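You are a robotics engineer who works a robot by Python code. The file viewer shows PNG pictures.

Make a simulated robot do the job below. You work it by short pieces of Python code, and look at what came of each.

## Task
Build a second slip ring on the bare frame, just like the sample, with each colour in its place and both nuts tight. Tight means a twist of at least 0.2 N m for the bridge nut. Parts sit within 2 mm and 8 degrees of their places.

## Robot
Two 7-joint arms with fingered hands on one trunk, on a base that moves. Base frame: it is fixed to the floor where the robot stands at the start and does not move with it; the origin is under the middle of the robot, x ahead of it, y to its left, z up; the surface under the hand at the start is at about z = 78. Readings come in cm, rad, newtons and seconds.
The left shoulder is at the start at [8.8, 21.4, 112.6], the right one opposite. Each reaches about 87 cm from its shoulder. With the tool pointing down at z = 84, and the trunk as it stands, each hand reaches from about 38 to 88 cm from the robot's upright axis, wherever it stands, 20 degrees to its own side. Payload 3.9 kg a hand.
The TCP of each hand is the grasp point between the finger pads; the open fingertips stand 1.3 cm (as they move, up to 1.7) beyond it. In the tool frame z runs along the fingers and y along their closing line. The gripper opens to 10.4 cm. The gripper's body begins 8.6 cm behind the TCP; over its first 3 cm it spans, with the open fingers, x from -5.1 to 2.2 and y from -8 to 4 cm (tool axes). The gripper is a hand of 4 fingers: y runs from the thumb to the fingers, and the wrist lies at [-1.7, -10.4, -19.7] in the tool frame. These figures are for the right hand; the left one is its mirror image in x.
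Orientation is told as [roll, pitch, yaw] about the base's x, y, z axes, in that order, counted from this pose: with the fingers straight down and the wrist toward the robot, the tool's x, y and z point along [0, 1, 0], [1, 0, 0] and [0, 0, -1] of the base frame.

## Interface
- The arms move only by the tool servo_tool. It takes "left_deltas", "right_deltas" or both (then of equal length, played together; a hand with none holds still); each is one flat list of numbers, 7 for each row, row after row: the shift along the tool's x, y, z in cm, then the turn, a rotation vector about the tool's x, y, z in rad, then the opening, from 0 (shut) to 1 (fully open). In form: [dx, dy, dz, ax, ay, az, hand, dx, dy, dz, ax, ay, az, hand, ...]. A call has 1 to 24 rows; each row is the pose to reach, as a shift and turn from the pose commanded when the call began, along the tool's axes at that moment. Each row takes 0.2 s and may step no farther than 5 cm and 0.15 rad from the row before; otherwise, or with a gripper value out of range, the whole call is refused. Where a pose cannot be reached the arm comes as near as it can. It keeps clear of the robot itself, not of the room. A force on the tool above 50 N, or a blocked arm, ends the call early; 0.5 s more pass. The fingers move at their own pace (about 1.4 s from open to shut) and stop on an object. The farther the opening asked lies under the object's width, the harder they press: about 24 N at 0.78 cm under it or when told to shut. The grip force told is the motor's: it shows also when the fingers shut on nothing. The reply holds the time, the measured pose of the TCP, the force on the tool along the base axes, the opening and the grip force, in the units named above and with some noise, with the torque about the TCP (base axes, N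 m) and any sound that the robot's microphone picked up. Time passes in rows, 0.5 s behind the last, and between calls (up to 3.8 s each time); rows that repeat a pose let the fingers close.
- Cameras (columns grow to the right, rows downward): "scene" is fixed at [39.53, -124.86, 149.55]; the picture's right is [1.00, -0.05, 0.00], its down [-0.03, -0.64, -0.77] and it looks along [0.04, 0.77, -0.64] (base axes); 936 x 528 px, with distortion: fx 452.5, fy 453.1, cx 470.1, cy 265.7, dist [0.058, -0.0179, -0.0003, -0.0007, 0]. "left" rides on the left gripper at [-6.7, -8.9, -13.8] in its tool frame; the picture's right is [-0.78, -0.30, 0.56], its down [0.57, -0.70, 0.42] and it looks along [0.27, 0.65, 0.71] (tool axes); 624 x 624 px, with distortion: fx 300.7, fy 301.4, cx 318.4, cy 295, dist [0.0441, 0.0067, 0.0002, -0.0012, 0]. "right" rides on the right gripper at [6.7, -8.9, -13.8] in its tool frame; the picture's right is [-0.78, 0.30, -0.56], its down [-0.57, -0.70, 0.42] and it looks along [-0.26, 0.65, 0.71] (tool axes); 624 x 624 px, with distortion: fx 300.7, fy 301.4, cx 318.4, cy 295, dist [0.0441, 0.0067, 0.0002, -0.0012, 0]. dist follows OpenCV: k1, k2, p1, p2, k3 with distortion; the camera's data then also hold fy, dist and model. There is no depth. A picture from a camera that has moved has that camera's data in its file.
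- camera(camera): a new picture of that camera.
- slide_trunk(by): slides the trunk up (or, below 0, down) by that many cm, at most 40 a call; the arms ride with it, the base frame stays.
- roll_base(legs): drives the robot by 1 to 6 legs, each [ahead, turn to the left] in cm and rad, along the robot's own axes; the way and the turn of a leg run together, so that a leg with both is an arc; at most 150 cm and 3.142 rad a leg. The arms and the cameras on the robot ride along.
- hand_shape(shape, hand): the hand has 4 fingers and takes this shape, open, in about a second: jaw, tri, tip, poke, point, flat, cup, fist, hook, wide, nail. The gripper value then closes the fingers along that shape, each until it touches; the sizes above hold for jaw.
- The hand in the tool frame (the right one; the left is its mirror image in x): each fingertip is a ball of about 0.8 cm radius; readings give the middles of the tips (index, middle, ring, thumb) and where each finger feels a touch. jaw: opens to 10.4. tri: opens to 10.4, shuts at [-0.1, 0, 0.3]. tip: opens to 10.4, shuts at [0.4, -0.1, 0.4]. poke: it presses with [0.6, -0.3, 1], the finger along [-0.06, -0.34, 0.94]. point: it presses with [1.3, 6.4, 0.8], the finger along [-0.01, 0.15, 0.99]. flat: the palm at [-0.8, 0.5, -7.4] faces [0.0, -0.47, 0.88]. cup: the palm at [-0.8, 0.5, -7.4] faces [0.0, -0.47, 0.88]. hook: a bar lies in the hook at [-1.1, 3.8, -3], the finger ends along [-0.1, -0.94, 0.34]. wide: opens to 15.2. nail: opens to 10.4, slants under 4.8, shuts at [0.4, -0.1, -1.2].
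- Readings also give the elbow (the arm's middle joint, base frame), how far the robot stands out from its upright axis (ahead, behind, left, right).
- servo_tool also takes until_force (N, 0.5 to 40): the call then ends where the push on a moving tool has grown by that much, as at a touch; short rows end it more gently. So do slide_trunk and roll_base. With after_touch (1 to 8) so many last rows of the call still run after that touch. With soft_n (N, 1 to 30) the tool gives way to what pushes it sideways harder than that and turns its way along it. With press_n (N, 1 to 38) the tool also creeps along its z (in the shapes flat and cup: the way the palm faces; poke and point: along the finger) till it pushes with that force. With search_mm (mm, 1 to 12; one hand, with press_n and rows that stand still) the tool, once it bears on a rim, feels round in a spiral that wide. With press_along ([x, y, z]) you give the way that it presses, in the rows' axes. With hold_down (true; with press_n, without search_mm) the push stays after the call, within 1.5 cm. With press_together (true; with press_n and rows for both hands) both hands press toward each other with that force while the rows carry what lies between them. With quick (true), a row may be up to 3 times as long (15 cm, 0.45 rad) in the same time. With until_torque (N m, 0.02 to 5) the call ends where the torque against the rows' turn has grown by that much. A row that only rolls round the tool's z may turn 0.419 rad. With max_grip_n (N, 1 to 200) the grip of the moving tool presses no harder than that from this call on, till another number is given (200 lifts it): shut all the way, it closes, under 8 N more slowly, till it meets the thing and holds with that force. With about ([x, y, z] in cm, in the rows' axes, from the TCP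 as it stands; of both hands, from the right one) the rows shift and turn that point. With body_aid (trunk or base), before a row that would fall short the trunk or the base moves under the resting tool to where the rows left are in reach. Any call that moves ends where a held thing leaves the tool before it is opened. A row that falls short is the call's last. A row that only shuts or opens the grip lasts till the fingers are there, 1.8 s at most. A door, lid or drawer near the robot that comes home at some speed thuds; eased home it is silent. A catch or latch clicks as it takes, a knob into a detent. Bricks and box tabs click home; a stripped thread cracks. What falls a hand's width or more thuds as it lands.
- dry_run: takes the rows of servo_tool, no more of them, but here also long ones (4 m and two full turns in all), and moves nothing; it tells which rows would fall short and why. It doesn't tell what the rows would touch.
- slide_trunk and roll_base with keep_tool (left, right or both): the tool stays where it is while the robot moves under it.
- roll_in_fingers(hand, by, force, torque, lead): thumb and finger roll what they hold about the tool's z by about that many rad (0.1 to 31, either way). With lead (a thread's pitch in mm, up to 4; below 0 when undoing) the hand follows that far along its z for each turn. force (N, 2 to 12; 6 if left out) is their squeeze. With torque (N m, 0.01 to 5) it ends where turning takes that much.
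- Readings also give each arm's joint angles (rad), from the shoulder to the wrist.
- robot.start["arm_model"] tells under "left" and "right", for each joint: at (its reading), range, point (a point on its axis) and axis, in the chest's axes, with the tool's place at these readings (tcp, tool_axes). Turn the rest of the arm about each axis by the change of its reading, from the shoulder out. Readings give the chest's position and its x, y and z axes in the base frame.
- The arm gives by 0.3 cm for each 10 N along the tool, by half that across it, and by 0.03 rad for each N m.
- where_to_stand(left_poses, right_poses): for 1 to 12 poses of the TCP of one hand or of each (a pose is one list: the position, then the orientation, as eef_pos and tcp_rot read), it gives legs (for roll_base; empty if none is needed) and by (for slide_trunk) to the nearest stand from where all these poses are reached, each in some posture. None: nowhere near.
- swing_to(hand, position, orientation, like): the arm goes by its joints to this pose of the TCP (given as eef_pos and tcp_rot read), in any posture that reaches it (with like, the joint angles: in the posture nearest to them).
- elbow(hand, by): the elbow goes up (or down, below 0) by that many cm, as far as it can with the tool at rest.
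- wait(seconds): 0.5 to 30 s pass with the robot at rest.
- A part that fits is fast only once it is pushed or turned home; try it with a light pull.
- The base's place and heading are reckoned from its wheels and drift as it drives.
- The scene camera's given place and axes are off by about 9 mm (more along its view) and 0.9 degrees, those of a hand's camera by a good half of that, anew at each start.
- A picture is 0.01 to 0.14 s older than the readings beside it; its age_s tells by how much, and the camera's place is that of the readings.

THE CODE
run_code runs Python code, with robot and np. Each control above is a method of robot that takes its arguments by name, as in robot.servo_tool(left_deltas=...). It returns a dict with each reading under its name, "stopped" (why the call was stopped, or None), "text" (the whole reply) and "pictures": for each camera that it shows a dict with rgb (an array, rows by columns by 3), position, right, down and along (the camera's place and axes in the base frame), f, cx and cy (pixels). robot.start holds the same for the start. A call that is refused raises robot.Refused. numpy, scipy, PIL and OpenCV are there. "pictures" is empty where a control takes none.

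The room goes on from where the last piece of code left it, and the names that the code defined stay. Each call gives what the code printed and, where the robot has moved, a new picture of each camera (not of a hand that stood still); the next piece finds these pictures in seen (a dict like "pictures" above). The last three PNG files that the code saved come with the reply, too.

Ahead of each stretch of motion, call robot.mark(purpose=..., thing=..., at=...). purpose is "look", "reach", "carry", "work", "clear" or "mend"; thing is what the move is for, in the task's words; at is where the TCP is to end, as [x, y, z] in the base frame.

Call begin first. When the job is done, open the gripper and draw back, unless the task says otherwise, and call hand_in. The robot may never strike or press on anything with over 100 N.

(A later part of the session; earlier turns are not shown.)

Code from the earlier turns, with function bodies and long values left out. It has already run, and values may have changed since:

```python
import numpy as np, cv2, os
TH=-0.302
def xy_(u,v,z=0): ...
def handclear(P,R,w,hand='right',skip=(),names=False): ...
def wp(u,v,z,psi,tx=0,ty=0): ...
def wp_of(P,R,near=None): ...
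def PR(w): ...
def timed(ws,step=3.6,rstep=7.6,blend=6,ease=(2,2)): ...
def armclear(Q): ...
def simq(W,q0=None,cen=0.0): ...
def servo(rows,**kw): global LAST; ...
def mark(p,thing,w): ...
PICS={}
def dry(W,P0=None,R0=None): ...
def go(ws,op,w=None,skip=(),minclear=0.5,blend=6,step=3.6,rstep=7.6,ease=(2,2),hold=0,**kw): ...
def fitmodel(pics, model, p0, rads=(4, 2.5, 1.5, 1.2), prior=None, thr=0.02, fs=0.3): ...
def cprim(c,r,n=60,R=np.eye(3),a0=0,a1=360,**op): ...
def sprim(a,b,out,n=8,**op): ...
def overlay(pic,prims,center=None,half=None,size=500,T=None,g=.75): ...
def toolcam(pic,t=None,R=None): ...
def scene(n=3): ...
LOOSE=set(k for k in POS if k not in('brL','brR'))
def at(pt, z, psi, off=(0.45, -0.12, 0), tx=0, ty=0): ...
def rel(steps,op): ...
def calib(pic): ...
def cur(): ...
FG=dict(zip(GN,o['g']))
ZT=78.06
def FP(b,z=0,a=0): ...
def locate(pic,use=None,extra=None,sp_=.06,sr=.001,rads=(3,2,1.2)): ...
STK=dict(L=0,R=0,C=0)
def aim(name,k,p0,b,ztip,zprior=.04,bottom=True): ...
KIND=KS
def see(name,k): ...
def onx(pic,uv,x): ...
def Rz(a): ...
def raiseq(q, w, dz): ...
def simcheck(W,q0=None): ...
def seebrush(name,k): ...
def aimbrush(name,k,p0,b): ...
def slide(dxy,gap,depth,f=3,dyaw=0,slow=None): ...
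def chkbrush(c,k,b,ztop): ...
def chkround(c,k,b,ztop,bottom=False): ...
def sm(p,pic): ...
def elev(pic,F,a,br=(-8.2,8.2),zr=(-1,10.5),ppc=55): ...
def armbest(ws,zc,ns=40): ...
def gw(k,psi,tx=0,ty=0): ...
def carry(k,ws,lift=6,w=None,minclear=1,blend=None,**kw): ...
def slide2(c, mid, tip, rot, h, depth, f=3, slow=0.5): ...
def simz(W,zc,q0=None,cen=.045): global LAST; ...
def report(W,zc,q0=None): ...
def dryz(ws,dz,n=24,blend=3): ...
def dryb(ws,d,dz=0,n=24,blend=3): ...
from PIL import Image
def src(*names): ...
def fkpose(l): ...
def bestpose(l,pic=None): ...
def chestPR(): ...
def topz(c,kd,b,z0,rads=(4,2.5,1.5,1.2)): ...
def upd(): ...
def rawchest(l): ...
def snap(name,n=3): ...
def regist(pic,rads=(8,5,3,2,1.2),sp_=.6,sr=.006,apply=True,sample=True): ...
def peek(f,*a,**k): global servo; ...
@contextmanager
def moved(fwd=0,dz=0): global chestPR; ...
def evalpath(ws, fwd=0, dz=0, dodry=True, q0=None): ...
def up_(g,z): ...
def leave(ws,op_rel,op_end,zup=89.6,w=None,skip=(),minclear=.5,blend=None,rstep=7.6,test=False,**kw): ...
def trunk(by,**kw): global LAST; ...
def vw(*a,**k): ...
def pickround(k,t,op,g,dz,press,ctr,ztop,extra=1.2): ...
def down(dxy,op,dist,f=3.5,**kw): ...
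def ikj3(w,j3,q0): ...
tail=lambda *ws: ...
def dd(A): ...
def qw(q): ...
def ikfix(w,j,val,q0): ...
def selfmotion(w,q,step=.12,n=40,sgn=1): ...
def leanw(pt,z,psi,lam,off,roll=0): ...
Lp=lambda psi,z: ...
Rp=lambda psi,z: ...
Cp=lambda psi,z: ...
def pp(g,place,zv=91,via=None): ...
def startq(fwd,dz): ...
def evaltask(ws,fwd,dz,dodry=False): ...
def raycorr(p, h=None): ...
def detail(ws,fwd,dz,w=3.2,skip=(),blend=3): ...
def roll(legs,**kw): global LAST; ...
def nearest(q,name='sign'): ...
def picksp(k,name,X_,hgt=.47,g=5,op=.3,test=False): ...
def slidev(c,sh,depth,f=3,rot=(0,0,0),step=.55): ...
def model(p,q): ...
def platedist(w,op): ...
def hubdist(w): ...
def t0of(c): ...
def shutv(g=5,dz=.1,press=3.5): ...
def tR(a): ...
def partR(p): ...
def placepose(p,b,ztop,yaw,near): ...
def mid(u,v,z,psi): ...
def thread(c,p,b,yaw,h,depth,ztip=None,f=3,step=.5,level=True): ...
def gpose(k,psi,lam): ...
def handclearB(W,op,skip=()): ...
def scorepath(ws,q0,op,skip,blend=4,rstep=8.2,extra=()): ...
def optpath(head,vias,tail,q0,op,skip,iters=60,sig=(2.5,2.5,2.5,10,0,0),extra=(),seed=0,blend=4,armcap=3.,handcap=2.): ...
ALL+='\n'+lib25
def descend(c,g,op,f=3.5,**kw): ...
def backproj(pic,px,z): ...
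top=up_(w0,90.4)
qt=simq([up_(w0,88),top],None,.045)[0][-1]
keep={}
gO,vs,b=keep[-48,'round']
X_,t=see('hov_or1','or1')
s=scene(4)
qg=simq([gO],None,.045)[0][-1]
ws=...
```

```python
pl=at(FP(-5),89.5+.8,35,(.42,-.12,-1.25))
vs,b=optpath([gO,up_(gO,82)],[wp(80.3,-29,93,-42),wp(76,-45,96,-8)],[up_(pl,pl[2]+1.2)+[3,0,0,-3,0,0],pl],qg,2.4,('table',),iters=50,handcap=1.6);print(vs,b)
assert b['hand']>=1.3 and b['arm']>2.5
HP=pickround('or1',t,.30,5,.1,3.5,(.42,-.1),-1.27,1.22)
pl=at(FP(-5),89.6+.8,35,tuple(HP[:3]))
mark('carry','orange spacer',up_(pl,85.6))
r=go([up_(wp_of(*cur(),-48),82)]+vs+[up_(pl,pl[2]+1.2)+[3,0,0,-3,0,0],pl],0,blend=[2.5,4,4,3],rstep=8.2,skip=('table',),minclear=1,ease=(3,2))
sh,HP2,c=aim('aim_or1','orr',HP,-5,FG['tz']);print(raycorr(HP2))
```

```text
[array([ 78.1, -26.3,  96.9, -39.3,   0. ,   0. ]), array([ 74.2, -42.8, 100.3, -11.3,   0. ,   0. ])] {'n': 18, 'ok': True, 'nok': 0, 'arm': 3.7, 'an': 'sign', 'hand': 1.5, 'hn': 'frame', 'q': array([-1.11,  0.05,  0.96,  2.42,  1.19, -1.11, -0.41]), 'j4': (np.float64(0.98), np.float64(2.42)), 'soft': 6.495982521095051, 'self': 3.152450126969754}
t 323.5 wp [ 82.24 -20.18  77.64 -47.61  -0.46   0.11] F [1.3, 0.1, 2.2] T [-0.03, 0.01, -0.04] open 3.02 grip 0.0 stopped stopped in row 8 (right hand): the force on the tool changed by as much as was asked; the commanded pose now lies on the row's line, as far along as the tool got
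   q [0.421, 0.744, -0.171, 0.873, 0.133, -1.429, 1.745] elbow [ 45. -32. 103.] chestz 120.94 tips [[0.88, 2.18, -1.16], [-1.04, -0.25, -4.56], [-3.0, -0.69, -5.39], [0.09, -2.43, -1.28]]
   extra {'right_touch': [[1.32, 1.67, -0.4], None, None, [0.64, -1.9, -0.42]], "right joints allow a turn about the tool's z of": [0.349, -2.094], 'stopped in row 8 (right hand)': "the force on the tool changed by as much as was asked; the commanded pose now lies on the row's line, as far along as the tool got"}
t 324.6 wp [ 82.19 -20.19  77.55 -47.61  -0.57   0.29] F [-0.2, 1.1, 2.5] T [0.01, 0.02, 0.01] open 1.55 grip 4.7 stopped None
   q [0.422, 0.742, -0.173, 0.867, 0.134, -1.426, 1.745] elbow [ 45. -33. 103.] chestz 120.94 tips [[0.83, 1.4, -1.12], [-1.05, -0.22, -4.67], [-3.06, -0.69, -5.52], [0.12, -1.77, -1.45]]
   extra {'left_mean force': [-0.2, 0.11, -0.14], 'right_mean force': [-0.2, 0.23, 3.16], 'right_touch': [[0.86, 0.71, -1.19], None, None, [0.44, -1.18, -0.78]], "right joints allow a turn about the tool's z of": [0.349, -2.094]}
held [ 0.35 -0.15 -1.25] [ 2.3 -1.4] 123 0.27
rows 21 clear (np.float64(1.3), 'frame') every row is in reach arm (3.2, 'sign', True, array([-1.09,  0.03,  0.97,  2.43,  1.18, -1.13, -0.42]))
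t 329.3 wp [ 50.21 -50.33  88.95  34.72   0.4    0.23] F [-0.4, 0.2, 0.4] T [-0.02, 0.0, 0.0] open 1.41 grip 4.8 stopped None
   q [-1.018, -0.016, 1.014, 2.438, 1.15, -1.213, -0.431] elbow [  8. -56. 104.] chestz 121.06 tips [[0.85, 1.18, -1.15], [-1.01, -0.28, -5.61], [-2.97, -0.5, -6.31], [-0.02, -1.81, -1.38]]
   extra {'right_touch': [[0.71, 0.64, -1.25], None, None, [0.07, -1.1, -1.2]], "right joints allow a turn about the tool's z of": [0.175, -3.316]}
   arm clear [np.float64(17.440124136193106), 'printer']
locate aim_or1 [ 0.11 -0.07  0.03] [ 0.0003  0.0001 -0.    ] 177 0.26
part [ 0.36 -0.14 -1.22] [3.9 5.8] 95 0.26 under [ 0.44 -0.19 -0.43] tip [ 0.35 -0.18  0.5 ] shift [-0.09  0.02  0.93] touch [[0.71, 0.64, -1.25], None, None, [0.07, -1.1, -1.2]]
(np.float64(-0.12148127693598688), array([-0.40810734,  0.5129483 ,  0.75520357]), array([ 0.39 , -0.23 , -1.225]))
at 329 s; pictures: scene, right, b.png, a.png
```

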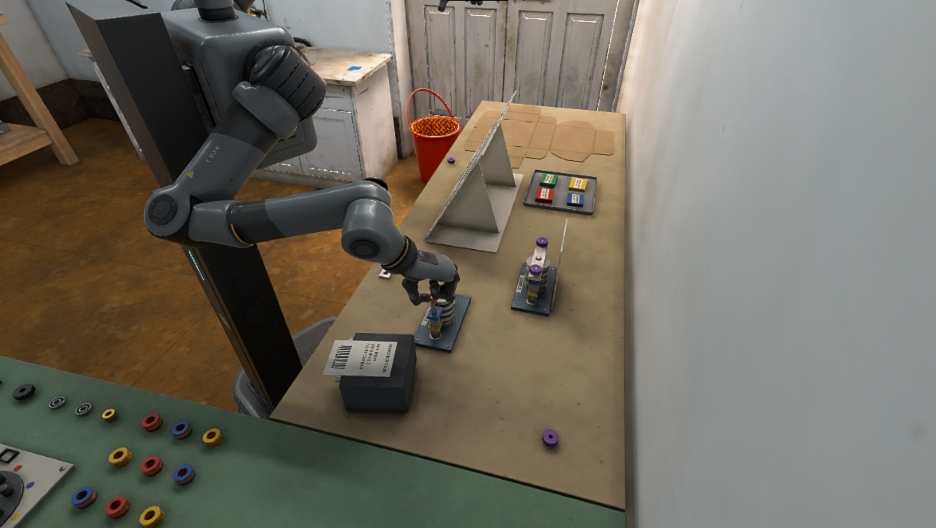

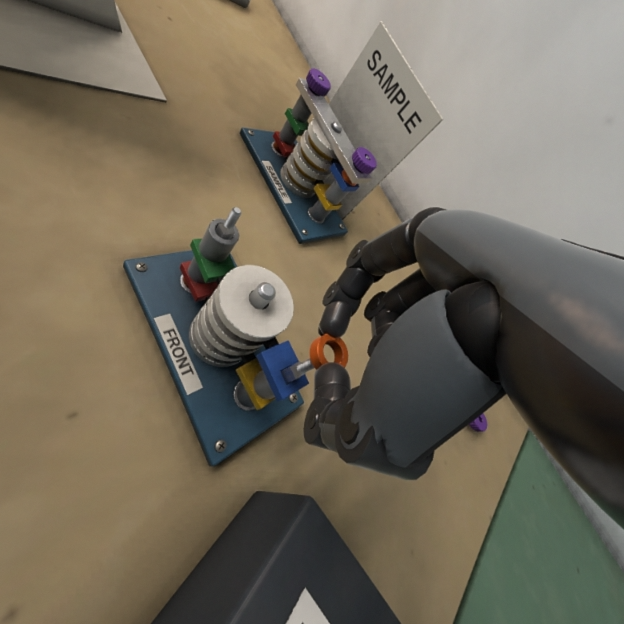

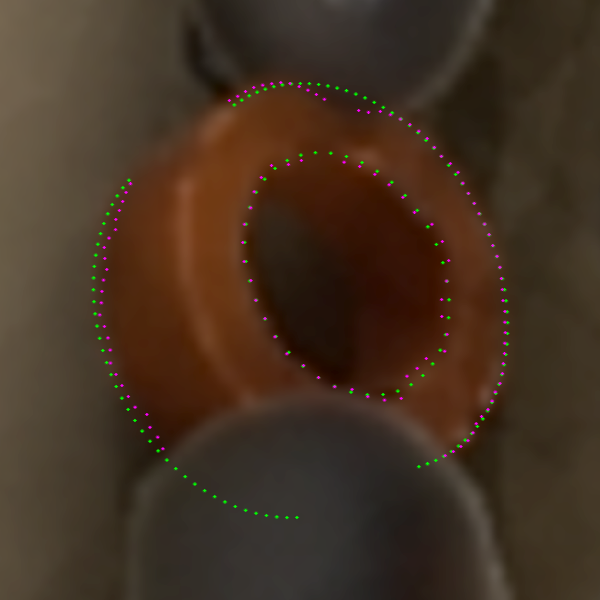

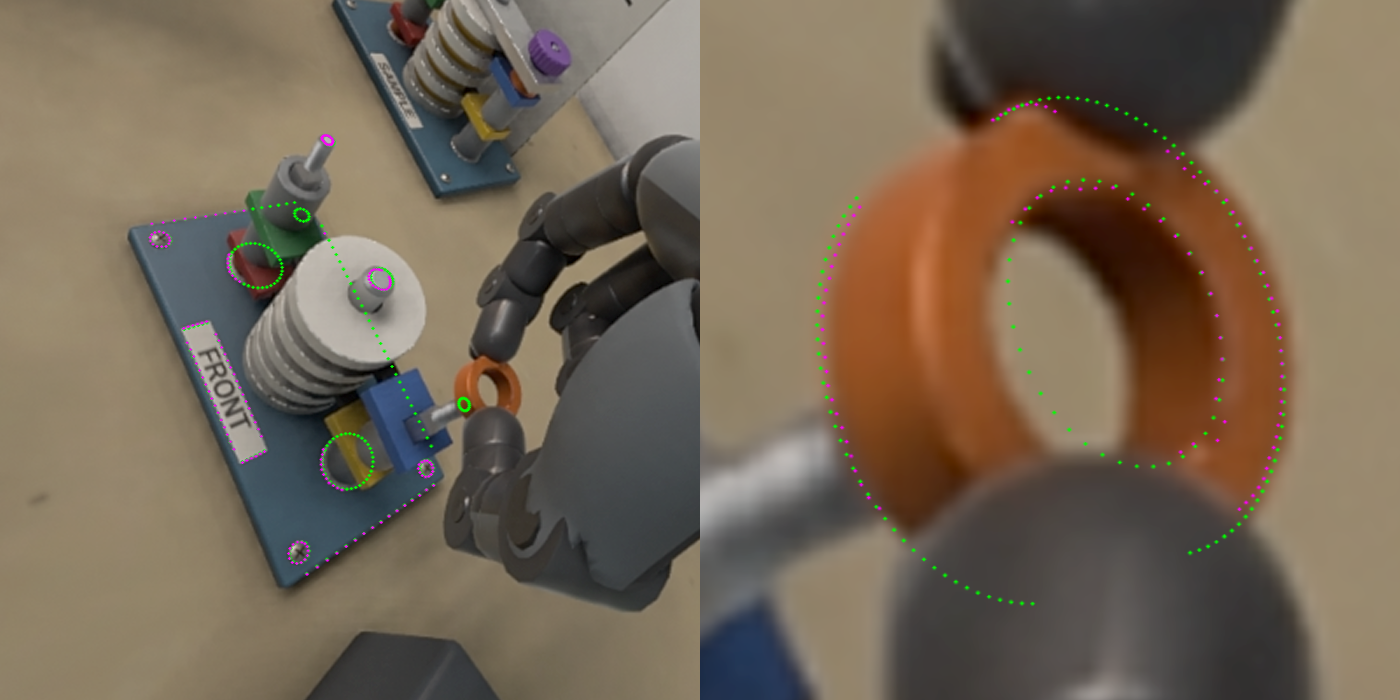

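```python
r=slidev(c,np.array([-.08,.06,.95]),3.45)
c=locate(snap('on_or1'));Image.fromarray(vw(c,xy_(*FP(-4,7)),10,700)).save('a.png')
```

```text
gap 0.95 lat [-0.08  0.05 -0.  ]
t 331.2 wp [ 50.29 -50.3   85.55  34.72   0.52   0.23] F [-1.3, -0.1, 0.0] T [0.0, 0.03, 0.01] open 1.41 grip 5.4 stopped None
   q [-1.005, -0.028, 0.934, 2.374, 1.094, -1.147, -0.476] elbow [  8. -55. 104.] chestz 120.88 tips [[0.85, 1.18, -1.15], [-1.01, -0.28, -5.61], [-2.97, -0.5, -6.31], [0.01, -1.74, -1.41]]
   extra {'right_touch': [[0.69, 0.54, -1.2], None, None, [0.15, -1.22, -1.2]], "right joints allow a turn about the tool's z of": [0.175, -3.316]}
locate on_or1 [ 0.1  -0.14  0.03] [ 0.0005  0.0003 -0.0003] 164 0.27
at 331 s; pictures: scene, right, a.png
```

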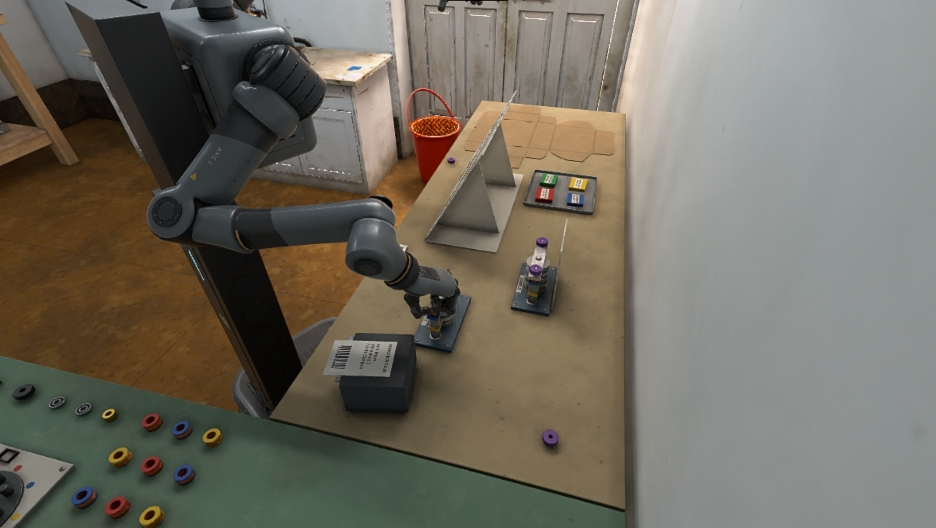

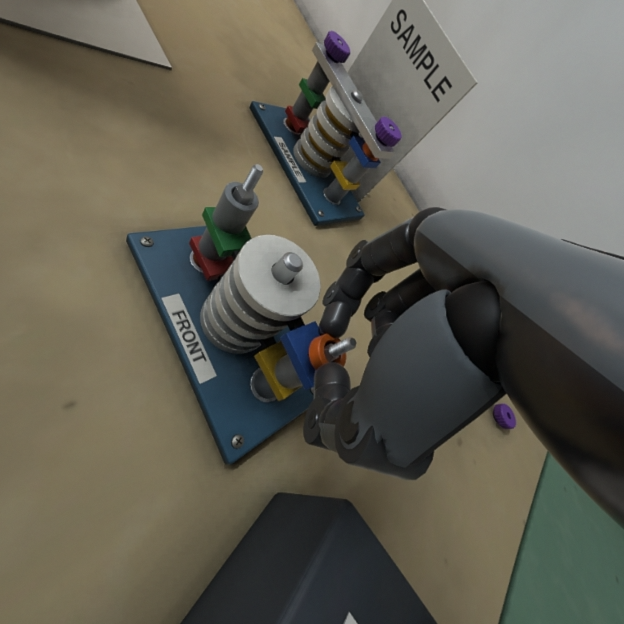

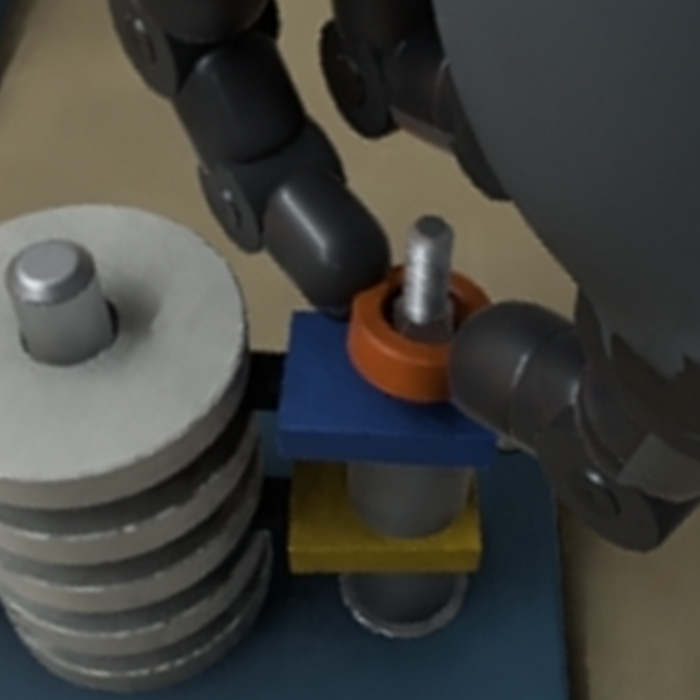

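```python
src('sprim','cprim','edges','overlay','toolcam','inhandbrush','brushprims')
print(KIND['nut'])
c=calib(PICS['hov_yel']);c2=calib(PICS['on_sp1'])
Image.fromarray(np.hstack([vw(calib(PICS['back18']),xy_(32.4,-29.2,78.8),15,700),vw(c2,xy_(32.4,-29.2,78.8),15,700)])).save('a.png')
```

```text
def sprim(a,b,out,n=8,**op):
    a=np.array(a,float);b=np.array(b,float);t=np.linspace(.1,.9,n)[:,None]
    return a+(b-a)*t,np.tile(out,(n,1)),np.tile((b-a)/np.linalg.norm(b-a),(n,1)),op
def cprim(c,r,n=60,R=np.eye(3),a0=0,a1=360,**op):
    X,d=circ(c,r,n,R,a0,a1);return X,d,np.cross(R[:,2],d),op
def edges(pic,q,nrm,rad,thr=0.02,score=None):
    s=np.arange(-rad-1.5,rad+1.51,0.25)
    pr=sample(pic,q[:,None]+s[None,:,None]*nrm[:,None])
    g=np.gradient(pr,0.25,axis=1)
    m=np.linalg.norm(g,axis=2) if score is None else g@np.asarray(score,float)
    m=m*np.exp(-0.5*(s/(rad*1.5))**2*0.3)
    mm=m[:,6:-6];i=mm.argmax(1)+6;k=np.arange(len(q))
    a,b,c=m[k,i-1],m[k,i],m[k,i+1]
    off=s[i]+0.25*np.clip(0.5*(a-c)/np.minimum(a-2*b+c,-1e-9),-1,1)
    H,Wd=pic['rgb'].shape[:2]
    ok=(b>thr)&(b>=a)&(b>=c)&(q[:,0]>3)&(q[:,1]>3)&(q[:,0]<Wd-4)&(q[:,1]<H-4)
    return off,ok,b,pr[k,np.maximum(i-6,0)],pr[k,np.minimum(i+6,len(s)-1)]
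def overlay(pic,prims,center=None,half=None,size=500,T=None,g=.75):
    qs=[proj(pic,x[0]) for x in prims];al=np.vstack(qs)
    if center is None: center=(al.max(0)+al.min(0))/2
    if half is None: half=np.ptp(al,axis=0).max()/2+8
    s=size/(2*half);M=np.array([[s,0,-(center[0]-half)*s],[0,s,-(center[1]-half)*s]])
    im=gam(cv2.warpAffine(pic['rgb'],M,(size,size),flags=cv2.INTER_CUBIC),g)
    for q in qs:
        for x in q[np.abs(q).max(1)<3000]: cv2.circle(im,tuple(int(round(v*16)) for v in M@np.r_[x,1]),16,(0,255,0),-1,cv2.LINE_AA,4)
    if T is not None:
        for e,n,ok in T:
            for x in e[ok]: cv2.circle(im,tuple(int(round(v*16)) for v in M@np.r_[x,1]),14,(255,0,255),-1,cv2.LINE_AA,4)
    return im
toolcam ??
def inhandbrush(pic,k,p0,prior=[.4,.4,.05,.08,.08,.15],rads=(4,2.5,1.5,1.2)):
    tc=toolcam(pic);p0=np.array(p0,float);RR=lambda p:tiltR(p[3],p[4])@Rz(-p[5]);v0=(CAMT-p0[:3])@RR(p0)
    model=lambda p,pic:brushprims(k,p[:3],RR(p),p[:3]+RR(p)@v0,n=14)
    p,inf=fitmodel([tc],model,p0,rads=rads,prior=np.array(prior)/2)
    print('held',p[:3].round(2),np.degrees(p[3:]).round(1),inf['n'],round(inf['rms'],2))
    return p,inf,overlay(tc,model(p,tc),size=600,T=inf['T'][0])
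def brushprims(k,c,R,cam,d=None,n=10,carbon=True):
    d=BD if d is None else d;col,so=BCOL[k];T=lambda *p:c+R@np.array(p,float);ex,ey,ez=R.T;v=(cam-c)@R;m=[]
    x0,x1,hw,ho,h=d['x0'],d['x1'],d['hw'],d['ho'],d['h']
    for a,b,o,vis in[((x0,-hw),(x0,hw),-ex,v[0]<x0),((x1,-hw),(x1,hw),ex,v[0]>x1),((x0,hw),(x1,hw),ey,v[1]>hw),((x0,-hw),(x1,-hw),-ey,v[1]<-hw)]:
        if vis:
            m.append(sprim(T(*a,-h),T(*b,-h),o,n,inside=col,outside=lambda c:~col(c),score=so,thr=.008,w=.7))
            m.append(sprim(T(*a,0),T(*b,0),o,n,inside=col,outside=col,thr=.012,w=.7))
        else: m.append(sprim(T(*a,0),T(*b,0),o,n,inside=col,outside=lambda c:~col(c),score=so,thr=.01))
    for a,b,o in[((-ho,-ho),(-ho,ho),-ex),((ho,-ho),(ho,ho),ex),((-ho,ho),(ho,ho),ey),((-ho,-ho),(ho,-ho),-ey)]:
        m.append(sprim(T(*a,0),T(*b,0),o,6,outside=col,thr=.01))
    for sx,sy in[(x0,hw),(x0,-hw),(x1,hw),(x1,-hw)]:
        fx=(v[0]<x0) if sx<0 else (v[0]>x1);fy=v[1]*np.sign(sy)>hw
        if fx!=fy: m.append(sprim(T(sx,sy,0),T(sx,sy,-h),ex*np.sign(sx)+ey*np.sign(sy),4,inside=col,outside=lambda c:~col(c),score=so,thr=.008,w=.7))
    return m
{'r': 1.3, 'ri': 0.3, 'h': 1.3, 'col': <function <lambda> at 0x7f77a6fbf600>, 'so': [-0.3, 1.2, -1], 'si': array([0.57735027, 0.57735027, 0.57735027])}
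at 331 s; pictures: a.png
```

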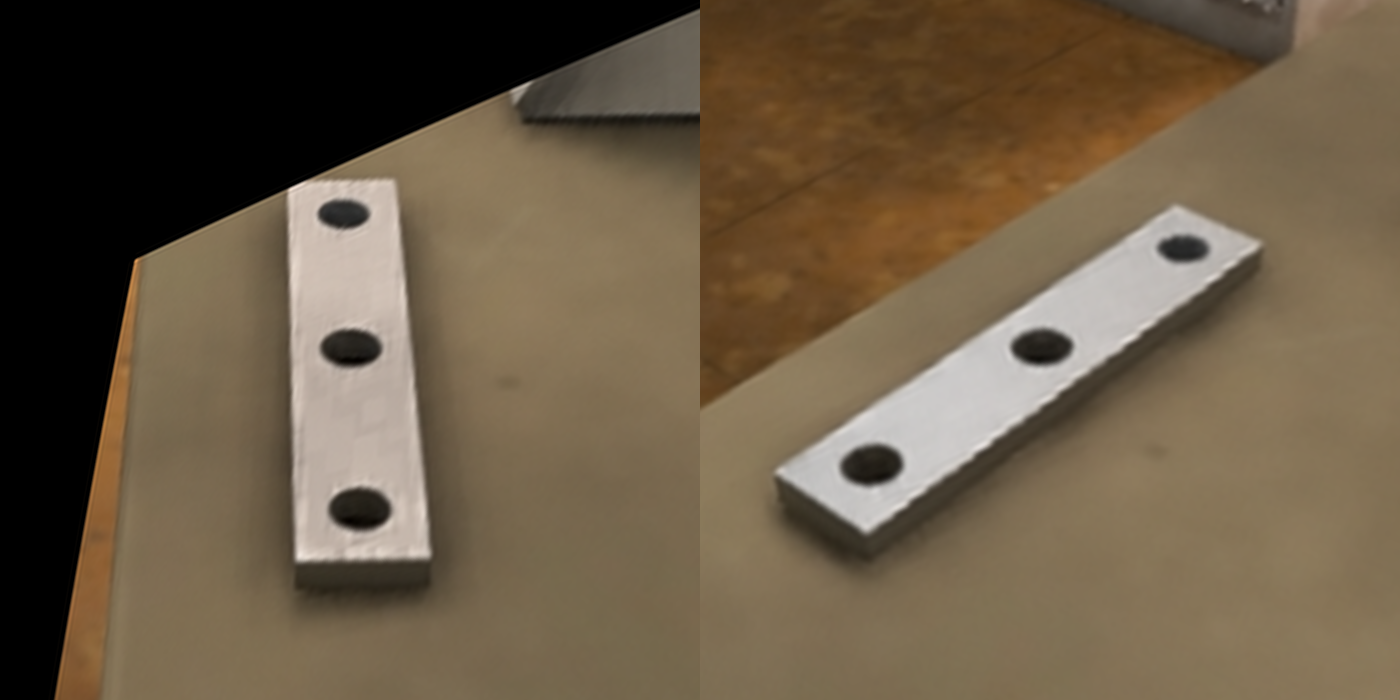

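```python
lib26='''
BRD=dict(hl=6.6,hw=1.3,r0=.66,r1=.61,h=.8)
def bridgeprims(c,R,d=None,xmin=-99,holes=(-5,0,5),thr=.02):
    d=BRD if d is None else d;T=lambda *p:c+R@np.array(p,float);ex,ey,ez=R.T;m=[]
    for x in holes: m.append(cprim(T(x,0,0),d['r0'] if x==0 else d['r1'],30,R,thr=thr))
    a=max(-d['hl'],xmin)
    for s in(1,-1): m.append(sprim(T(a,s*d['hw'],0),T(d['hl'],s*d['hw'],0),s*ey,30,thr=thr,w=.6))
    m.append(sprim(T(d['hl'],-d['hw'],0),T(d['hl'],d['hw'],0),ex,10,thr=thr,w=.6))
    if xmin<-d['hl']: m.append(sprim(T(-d['hl'],-d['hw'],0),T(-d['hl'],d['hw'],0),-ex,10,thr=thr,w=.6))
    return m
'''
exec(lib26);ALL+='\n'+lib26
ims=[]
for nm in ['back18','on_sp1','on_D5']:
    c=calib(PICS[nm])
    def model(p,pic): return bridgeprims(xy_(p[0],p[1],78.86),Rz(TH+p[2]),dict(hl=p[3],hw=p[4],r0=p[5],r1=p[6]))
    p,inf=fitmodel([c],model,[32.4,-29.17,np.radians(89.4),6.6,1.3,.66,.61],rads=(4,2.5,1.5,1.2));print(nm,p.round(2),np.degrees(p[2]).round(1),inf['n'],inf['of'],round(inf['rms'],2));ims.append(overlay(c,model(p,c),size=450,T=inf['T'][0]))
Image.fromarray(np.hstack(ims)).save('a.png')
STK['R']=7.3
gBr=leanw((32.4,-29.17),ZT+.8,165.4,0,(.47,-.1,-1.27));plB=leanw(FP(0),89.5+.8,165.2,0,(.47,-.1,-1.27))
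w0=wp_of(*cur(),35)
for dz in [7,10,12]:
    sh_=np.array([0,0,dz,0,0,0.]);ws=[w0+sh_,wp(43,-41,92,110),up_(gBr,86)+[1,-1.5,0,-6,0,0],up_(gBr,80)]
    D=timed(ws,rstep=8.3,blend=4);E=timed([up_(gBr,80),gBr,up_(gBr,85),wp(45,-41,91,165),plB,up_(plB,85.8)],blend=[.1,3,3,1],ease=(0,0))
    with moved(0,dz): Q,ok=simq(np.vstack([D,E]),None,.045);cl,nm,sc,el=armclear(Q)
    hc,hn=handclearB(D,3.6,('bridge','table'))
    print(dz,len(D),ok.all(),cl.min().round(1),nm[cl.argmin()],hc.min().round(1),hn[hc.argmin()],Q.min(0).round(2),Q.max(0).round(2));print('   ',dry(D-sh_)[:110],'|',dd(np.vstack([w0,D[::2]-sh_,E-sh_]))[:130])
```

```text
back18 [ 32.42 -29.2    1.56   6.36   1.29   0.65   0.6 ] 89.6 167 170 0.11
on_sp1 [ 32.26 -29.3    1.56   6.41   1.31   0.64   0.59] 89.5 170 170 0.1
on_D5 [ 32.37 -29.18   1.56   6.41   1.3    0.63   0.58] 89.6 170 170 0.09
7 19 True 5.8 sign 4.8 frame [-1.03 -0.02 -0.02  1.89  1.1  -1.88 -2.18] [-0.72  0.77  0.94  2.44  1.59 -1.16 -0.52]
    every row is in reach | every row is in reach
10 19 True 5.8 sign 6.1 sign [-1.02 -0.02 -0.05  1.82  1.06 -1.84 -2.22] [-0.69  0.77  0.93  2.36  1.53 -1.16 -0.52]
    every row is in reach | every row is in reach
12 19 True 5.8 sign 6.1 sign [-1.01 -0.02 -0.07  1.76  1.04 -1.8  -2.25] [-0.66  0.76  0.93  2.36  1.49 -1.16 -0.52]
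    every row is in reach | every row is in reach
at 331 s; pictures: scene, a.png
```

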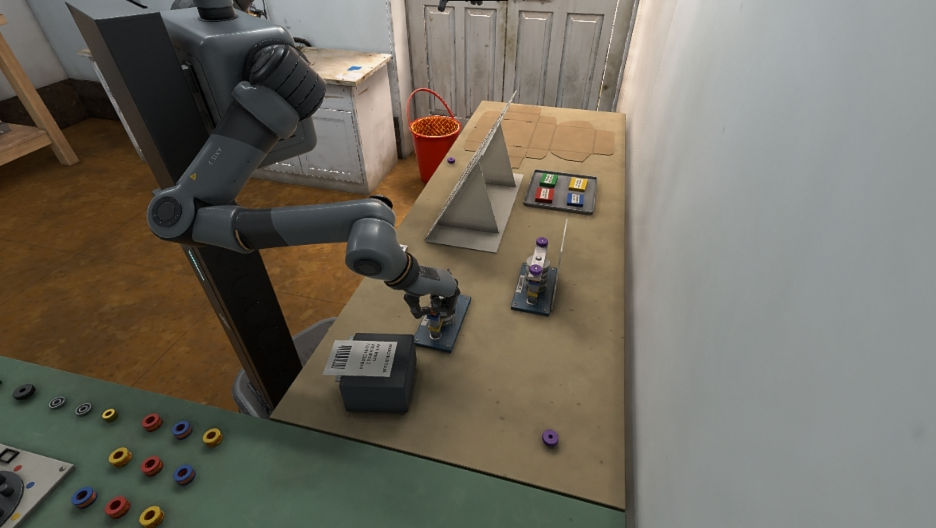

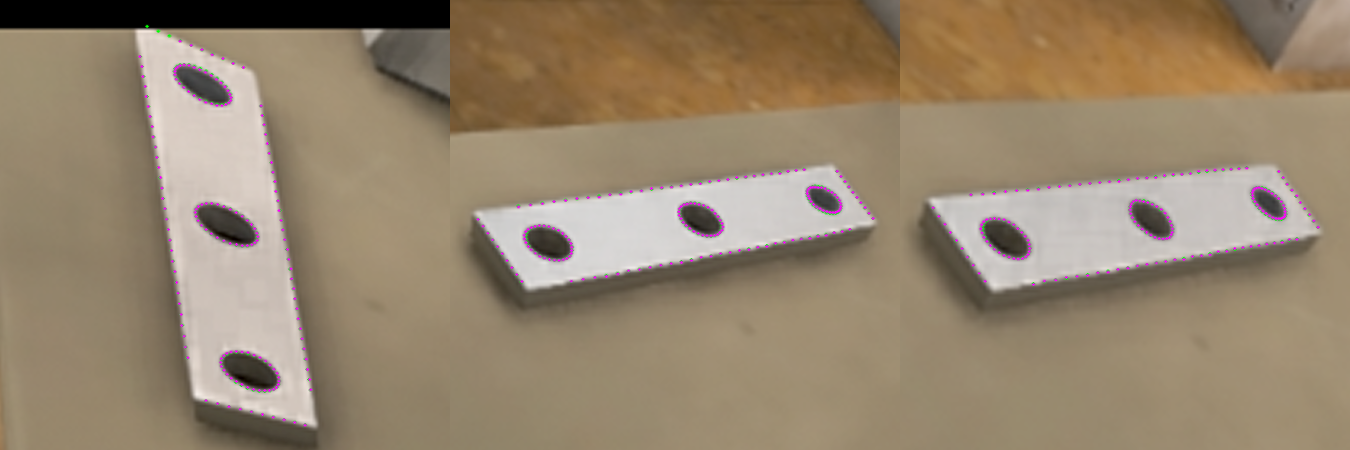

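```python
BRD.update(hl=6.4,r0=.65,r1=.6)
mark('clear','orange spacer',up_(w0,w0[2]+8))
servo(rel([[0,0,0,0,0,0]],0.27))
trunk(8)
c=locate(snap('stacks'))
_=topz(c,'orr',-5,7.3);_=topz(c,'sp',5,7.3);_=topz(c,'disc',0,7.3)
Image.fromarray(vw(c,xy_(*FP(0,5)),17,900)).save('b.png')
```

```text
t 332.5 wp [ 50.3  -50.28  85.54  34.66   0.52   0.23] F [0.5, 0.3, 0.1] T [-0.01, 0.01, 0.0] open 2.87 grip 0.0 stopped None
   q [-1.005, -0.028, 0.934, 2.374, 1.094, -1.147, -0.476] elbow [  8. -55. 104.] chestz 120.88 tips [[0.92, 2.05, -1.21], [-1.06, -0.4, -4.65], [-3.12, -0.72, -5.53], [0.0, -2.26, -1.31]]
   extra {'left_mean force': [0.0, -0.13, -0.1], 'right_mean force': [-0.3, 0.18, 0.35], "right joints allow a turn about the tool's z of": [0.175, -3.316]}
t 334.1 wp [ 50.38 -50.32  93.62  34.66   0.52   0.23] F [0.5, 0.6, 0.4] T [0.02, 0.01, -0.02] open 2.82 grip 0.0 stopped None
   q [-1.007, -0.026, 0.935, 2.375, 1.096, -1.147, -0.475] elbow [  8. -56. 112.] chestz 128.87 tips [[0.92, 2.04, -1.05], [-1.1, -0.41, -4.69], [-2.98, -0.73, -5.45], [0.0, -2.26, -1.31]]
locate stacks [ 0.09 -0.12  0.01] [ 0.0002  0.0002 -0.0002] 191 0.26
orr top [7.27] 64 80 0.22
sp top [7.35] 60 80 0.33
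disc top [7.25] 66 80 0.24
at 334 s; pictures: scene, right, left, b.png
```

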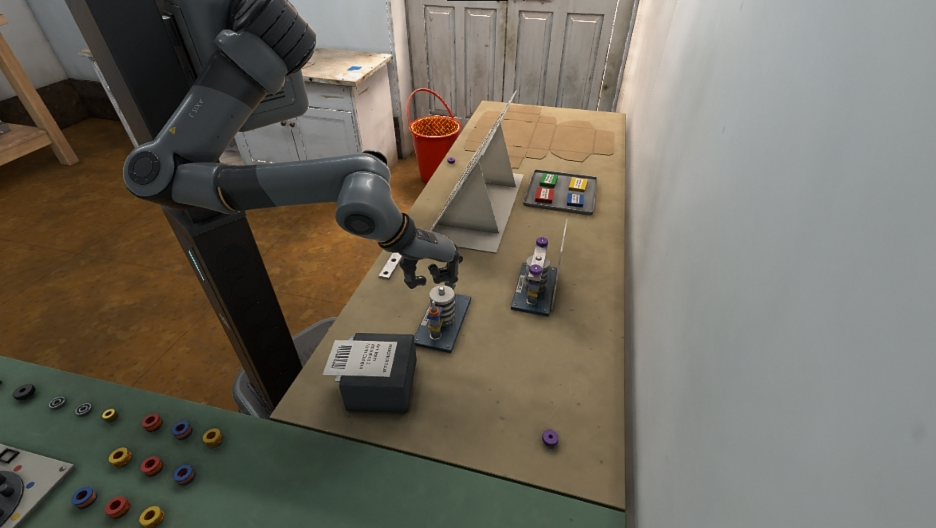

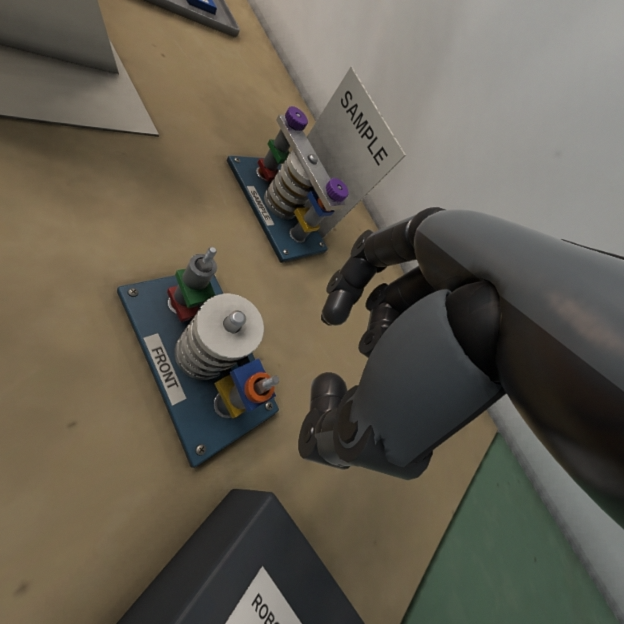

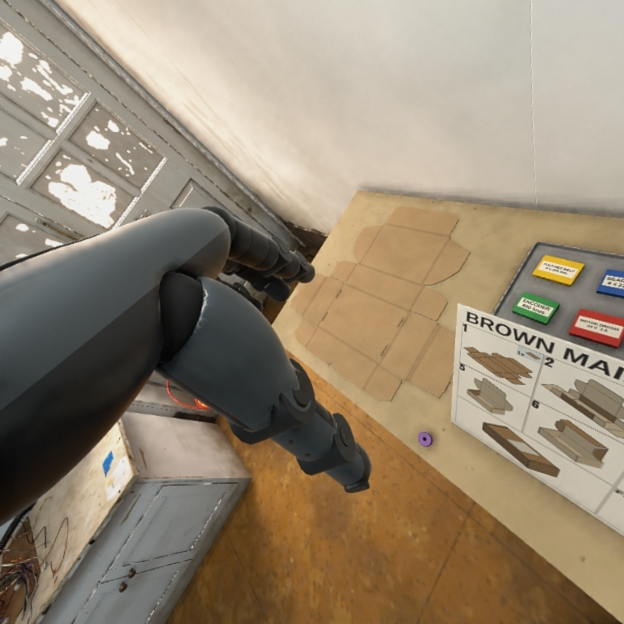

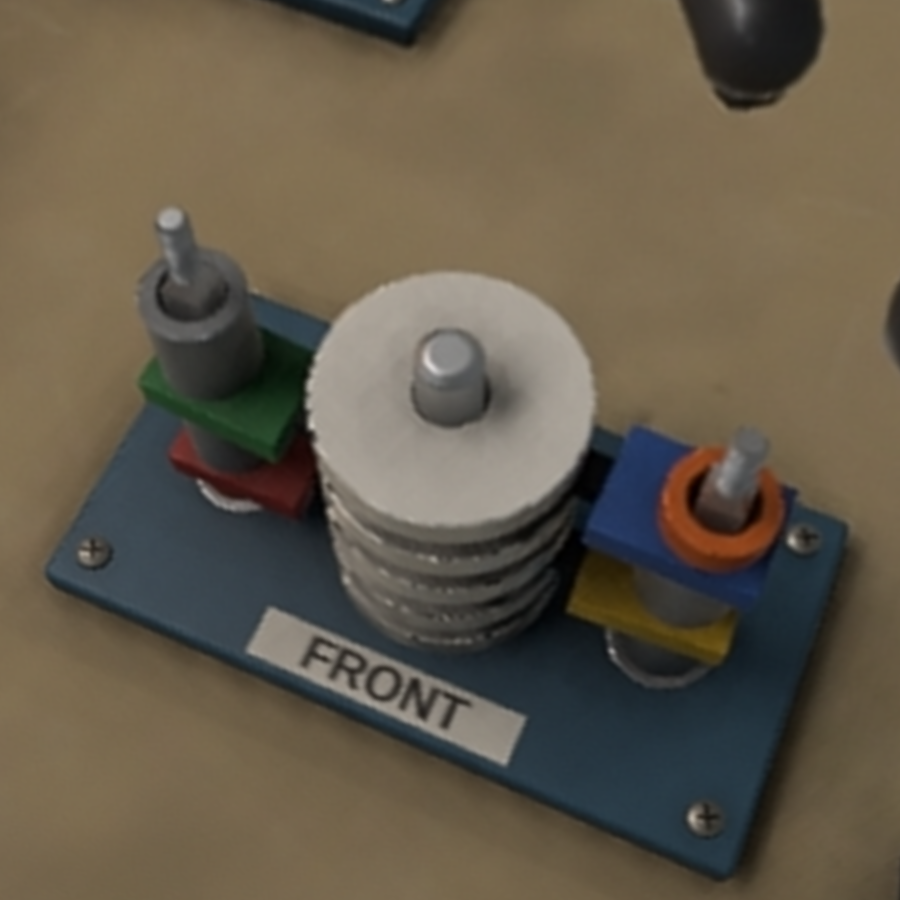

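```python
gBr=leanw((32.38,-29.2),ZT+.8,165.6,0,(.47,-.1,-1.27))
mark('reach','bridge',gBr)
r=go([wp(43,-41,92,110),up_(gBr,86)+[1,-1.5,0,-6,0,0],up_(gBr,gBr[2]+2.3)],.335,blend=4,rstep=8.3,skip=('bridge',),w=3.5)
c=calib(snap('hov_br'))
def model(p,pic): return bridgeprims(xy_(p[0],p[1],78.86),Rz(TH+p[2]),xmin=-.3,holes=(0,5))
p,inf=fitmodel([c],model,[32.38,-29.2,np.radians(89.6-180)],rads=(5,3,1.5,1.2));print(p.round(2),np.degrees(p[2]).round(1),inf['n'],inf['of'],round(inf['rms'],2))
Image.fromarray(overlay(c,model(p,c),size=800,T=inf['T'][0])).save('a.png');PBR=p
print(((xy_(p[0],p[1],78.86)-c['P'])@c['R']).round(2))
```

```text
rows 19 clear (np.float64(2.3), 'table') every row is in reach arm (6.0, 'sign', True, array([-0.73,  0.53, -0.01,  2.24,  1.1 , -1.58, -1.77]))
t 338.3 wp [ 32.58 -28.68  79.79 165.87   0.06  -0.17] F [0.3, -0.5, 0.0] T [0.01, 0.01, -0.01] open 3.45 grip 0.1 stopped None
   q [-0.728, 0.485, -0.002, 2.246, 1.066, -1.613, -1.787] elbow [ 23. -57. 109.] chestz 129.09 tips [[0.88, 2.38, -1.17], [-1.1, -0.41, -4.69], [-2.98, -0.73, -5.45], [-0.02, -2.55, -1.32]]
   extra {"right joints allow a turn about the tool's z of": [1.222, -3.316]}
   arm clear [np.float64(6.150372947525156), 'sign']
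[ 32.28 -29.25  -1.58] -90.4 130 130 0.16
[0.54 0.01 0.99]
at 338 s; pictures: scene, right, a.png
```

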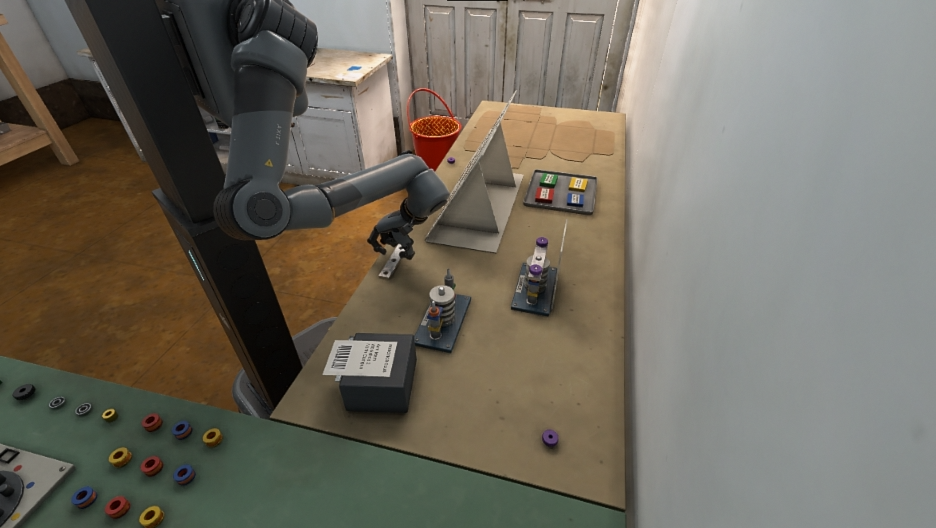

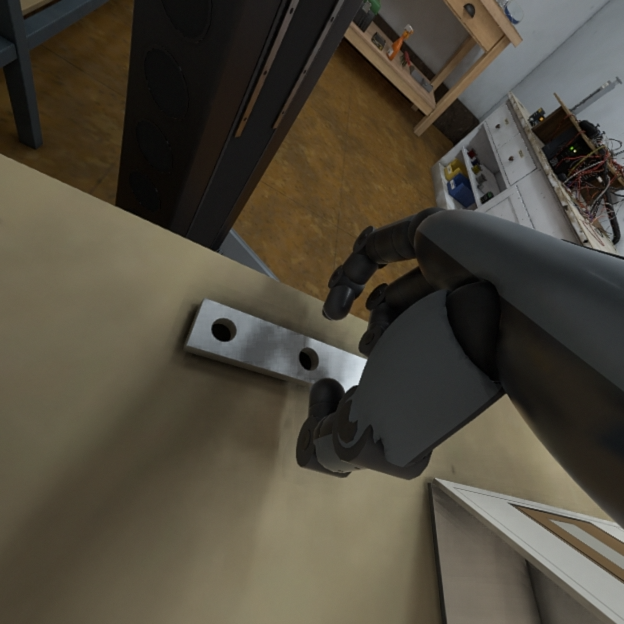

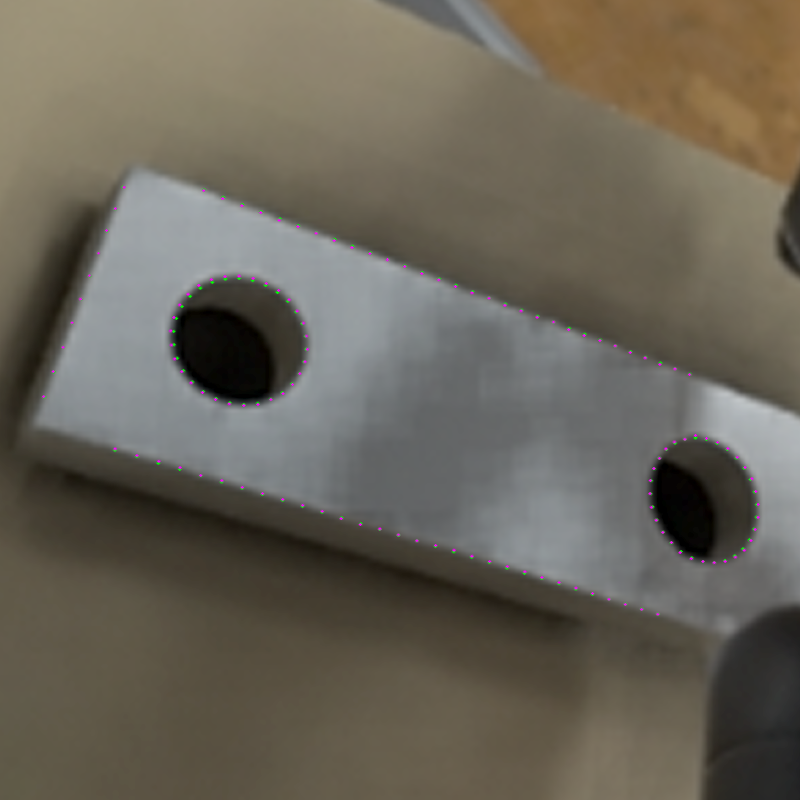

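```python
gBr=leanw(PBR[:2],ZT+.8,165.6,0,(.44,-.1,-1.27))
r=descend(c,gBr,.335)
assert r['right_eef_pos'][2]<77.9
shutv(7,dz=.14,press=4)
def inhandbridge(pic,p0,prior=[.4,.4,.15,.1,.15,.1],rads=(6,4,2.5,1.5,1.2)):
    tc=toolcam(pic);model=lambda p,pic:bridgeprims(p[:3],partR(p),xmin=-.3,holes=(0,5))
    p,inf=fitmodel([tc],model,np.array(p0,float),rads=rads,prior=np.array(prior)/2)
    print('held',p[:3].round(2),np.degrees(p[3:]).round(1),inf['n'],inf['of'],round(inf['rms'],2));return p,inf,overlay(tc,model(p,tc),size=700,T=inf['T'][0])
HP,inf,im=inhandbridge(snap('in_br'),[.44,-.1,-1.3,0,0,np.radians(-14)]);Image.fromarray(im).save('b.png')
LOOSE.discard('bridge');plB=placepose(HP,0,89.6+.8,-90,165);print(plB.round(2))
mark('carry','bridge',up_(plB,85.9))
dn=cur()[1].T@np.array([0,0,-1.])
r=servo(rel([-dn*z for z in (.4,1.2,2.2,3.2)],0))
HP,inf,im=inhandbridge(snap('up_br'),HP,rads=(9,6,4,2.5,1.5,1.2));Image.fromarray(im).save('a.png')
```

```text
t 340.5 wp [ 32.47 -28.71  77.71 165.76   0.    -0.17] F [-0.3, -0.5, 0.5] T [-0.01, 0.06, -0.01] open 3.45 grip 0.1 stopped stopped in row 9 (right hand): the force on the tool changed by as much as was asked; the commanded pose now lies on the row's line, as far along as the tool got
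   q [-0.709, 0.482, -0.035, 2.176, 1.047, -1.569, -1.82] elbow [ 23. -57. 109.] chestz 129.09 tips [[0.91, 2.38, -1.19], [-1.1, -0.41, -4.69], [-2.98, -0.73, -5.45], [-0.02, -2.55, -1.32]]
   extra {'right_touch': [[1.29, 1.88, -0.37], None, None, None], "right joints allow a turn about the tool's z of": [1.222, -3.316], 'stopped in row 9 (right hand)': "the force on the tool changed by as much as was asked; the commanded pose now lies on the row's line, as far along as the tool got"}
t 341.6 wp [ 32.47 -28.77  77.6  165.76   0.    -0.17] F [0.2, 0.3, 2.6] T [-0.04, 0.01, 0.0] open 2.4 grip 7.1 stopped None
   q [-0.707, 0.482, -0.037, 2.175, 1.045, -1.567, -1.82] elbow [ 23. -57. 109.] chestz 129.09 tips [[0.94, 1.7, -1.29], [-1.03, -0.35, -4.91], [-3.05, -0.72, -5.67], [0.1, -2.14, -1.42]]
   extra {'left_mean force': [-0.07, -0.05, 0.05], 'right_mean force': [-0.63, 0.25, 3.18], 'right_touch': [[0.7, 1.25, -0.89], None, None, [0.38, -1.5, -1.09]], "right joints allow a turn about the tool's z of": [1.222, -3.491]}
held [ 0.48 -0.07 -1.34] [  0.2  -0.1 -14.2] 134 130 0.18
[ 49.92 -44.79  89.06 165.02  -0.18   0.09]
t 342.8 wp [ 32.52 -28.73  80.68 165.76   0.06  -0.29] F [0.0, -0.8, -0.3] T [0.03, 0.01, -0.01] open 2.09 grip 6.6 stopped None
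   q [-0.742, 0.499, 0.007, 2.274, 1.082, -1.614, -1.773] elbow [ 23. -57. 109.] chestz 129.09 tips [[0.93, 1.65, -1.25], [-1.18, -0.32, -5.7], [-2.93, -0.42, -6.56], [-0.01, -2.0, -1.3]]
   extra {'right_touch': [[0.62, 1.18, -0.92], None, None, [0.23, -1.37, -1.25]], "right joints allow a turn about the tool's z of": [1.222, -3.316]}
held [ 0.46 -0.04 -1.2 ] [  2.1   0.7 -16.1] 133 130 0.24
at 343 s; pictures: scene, right, b.png, a.png
```

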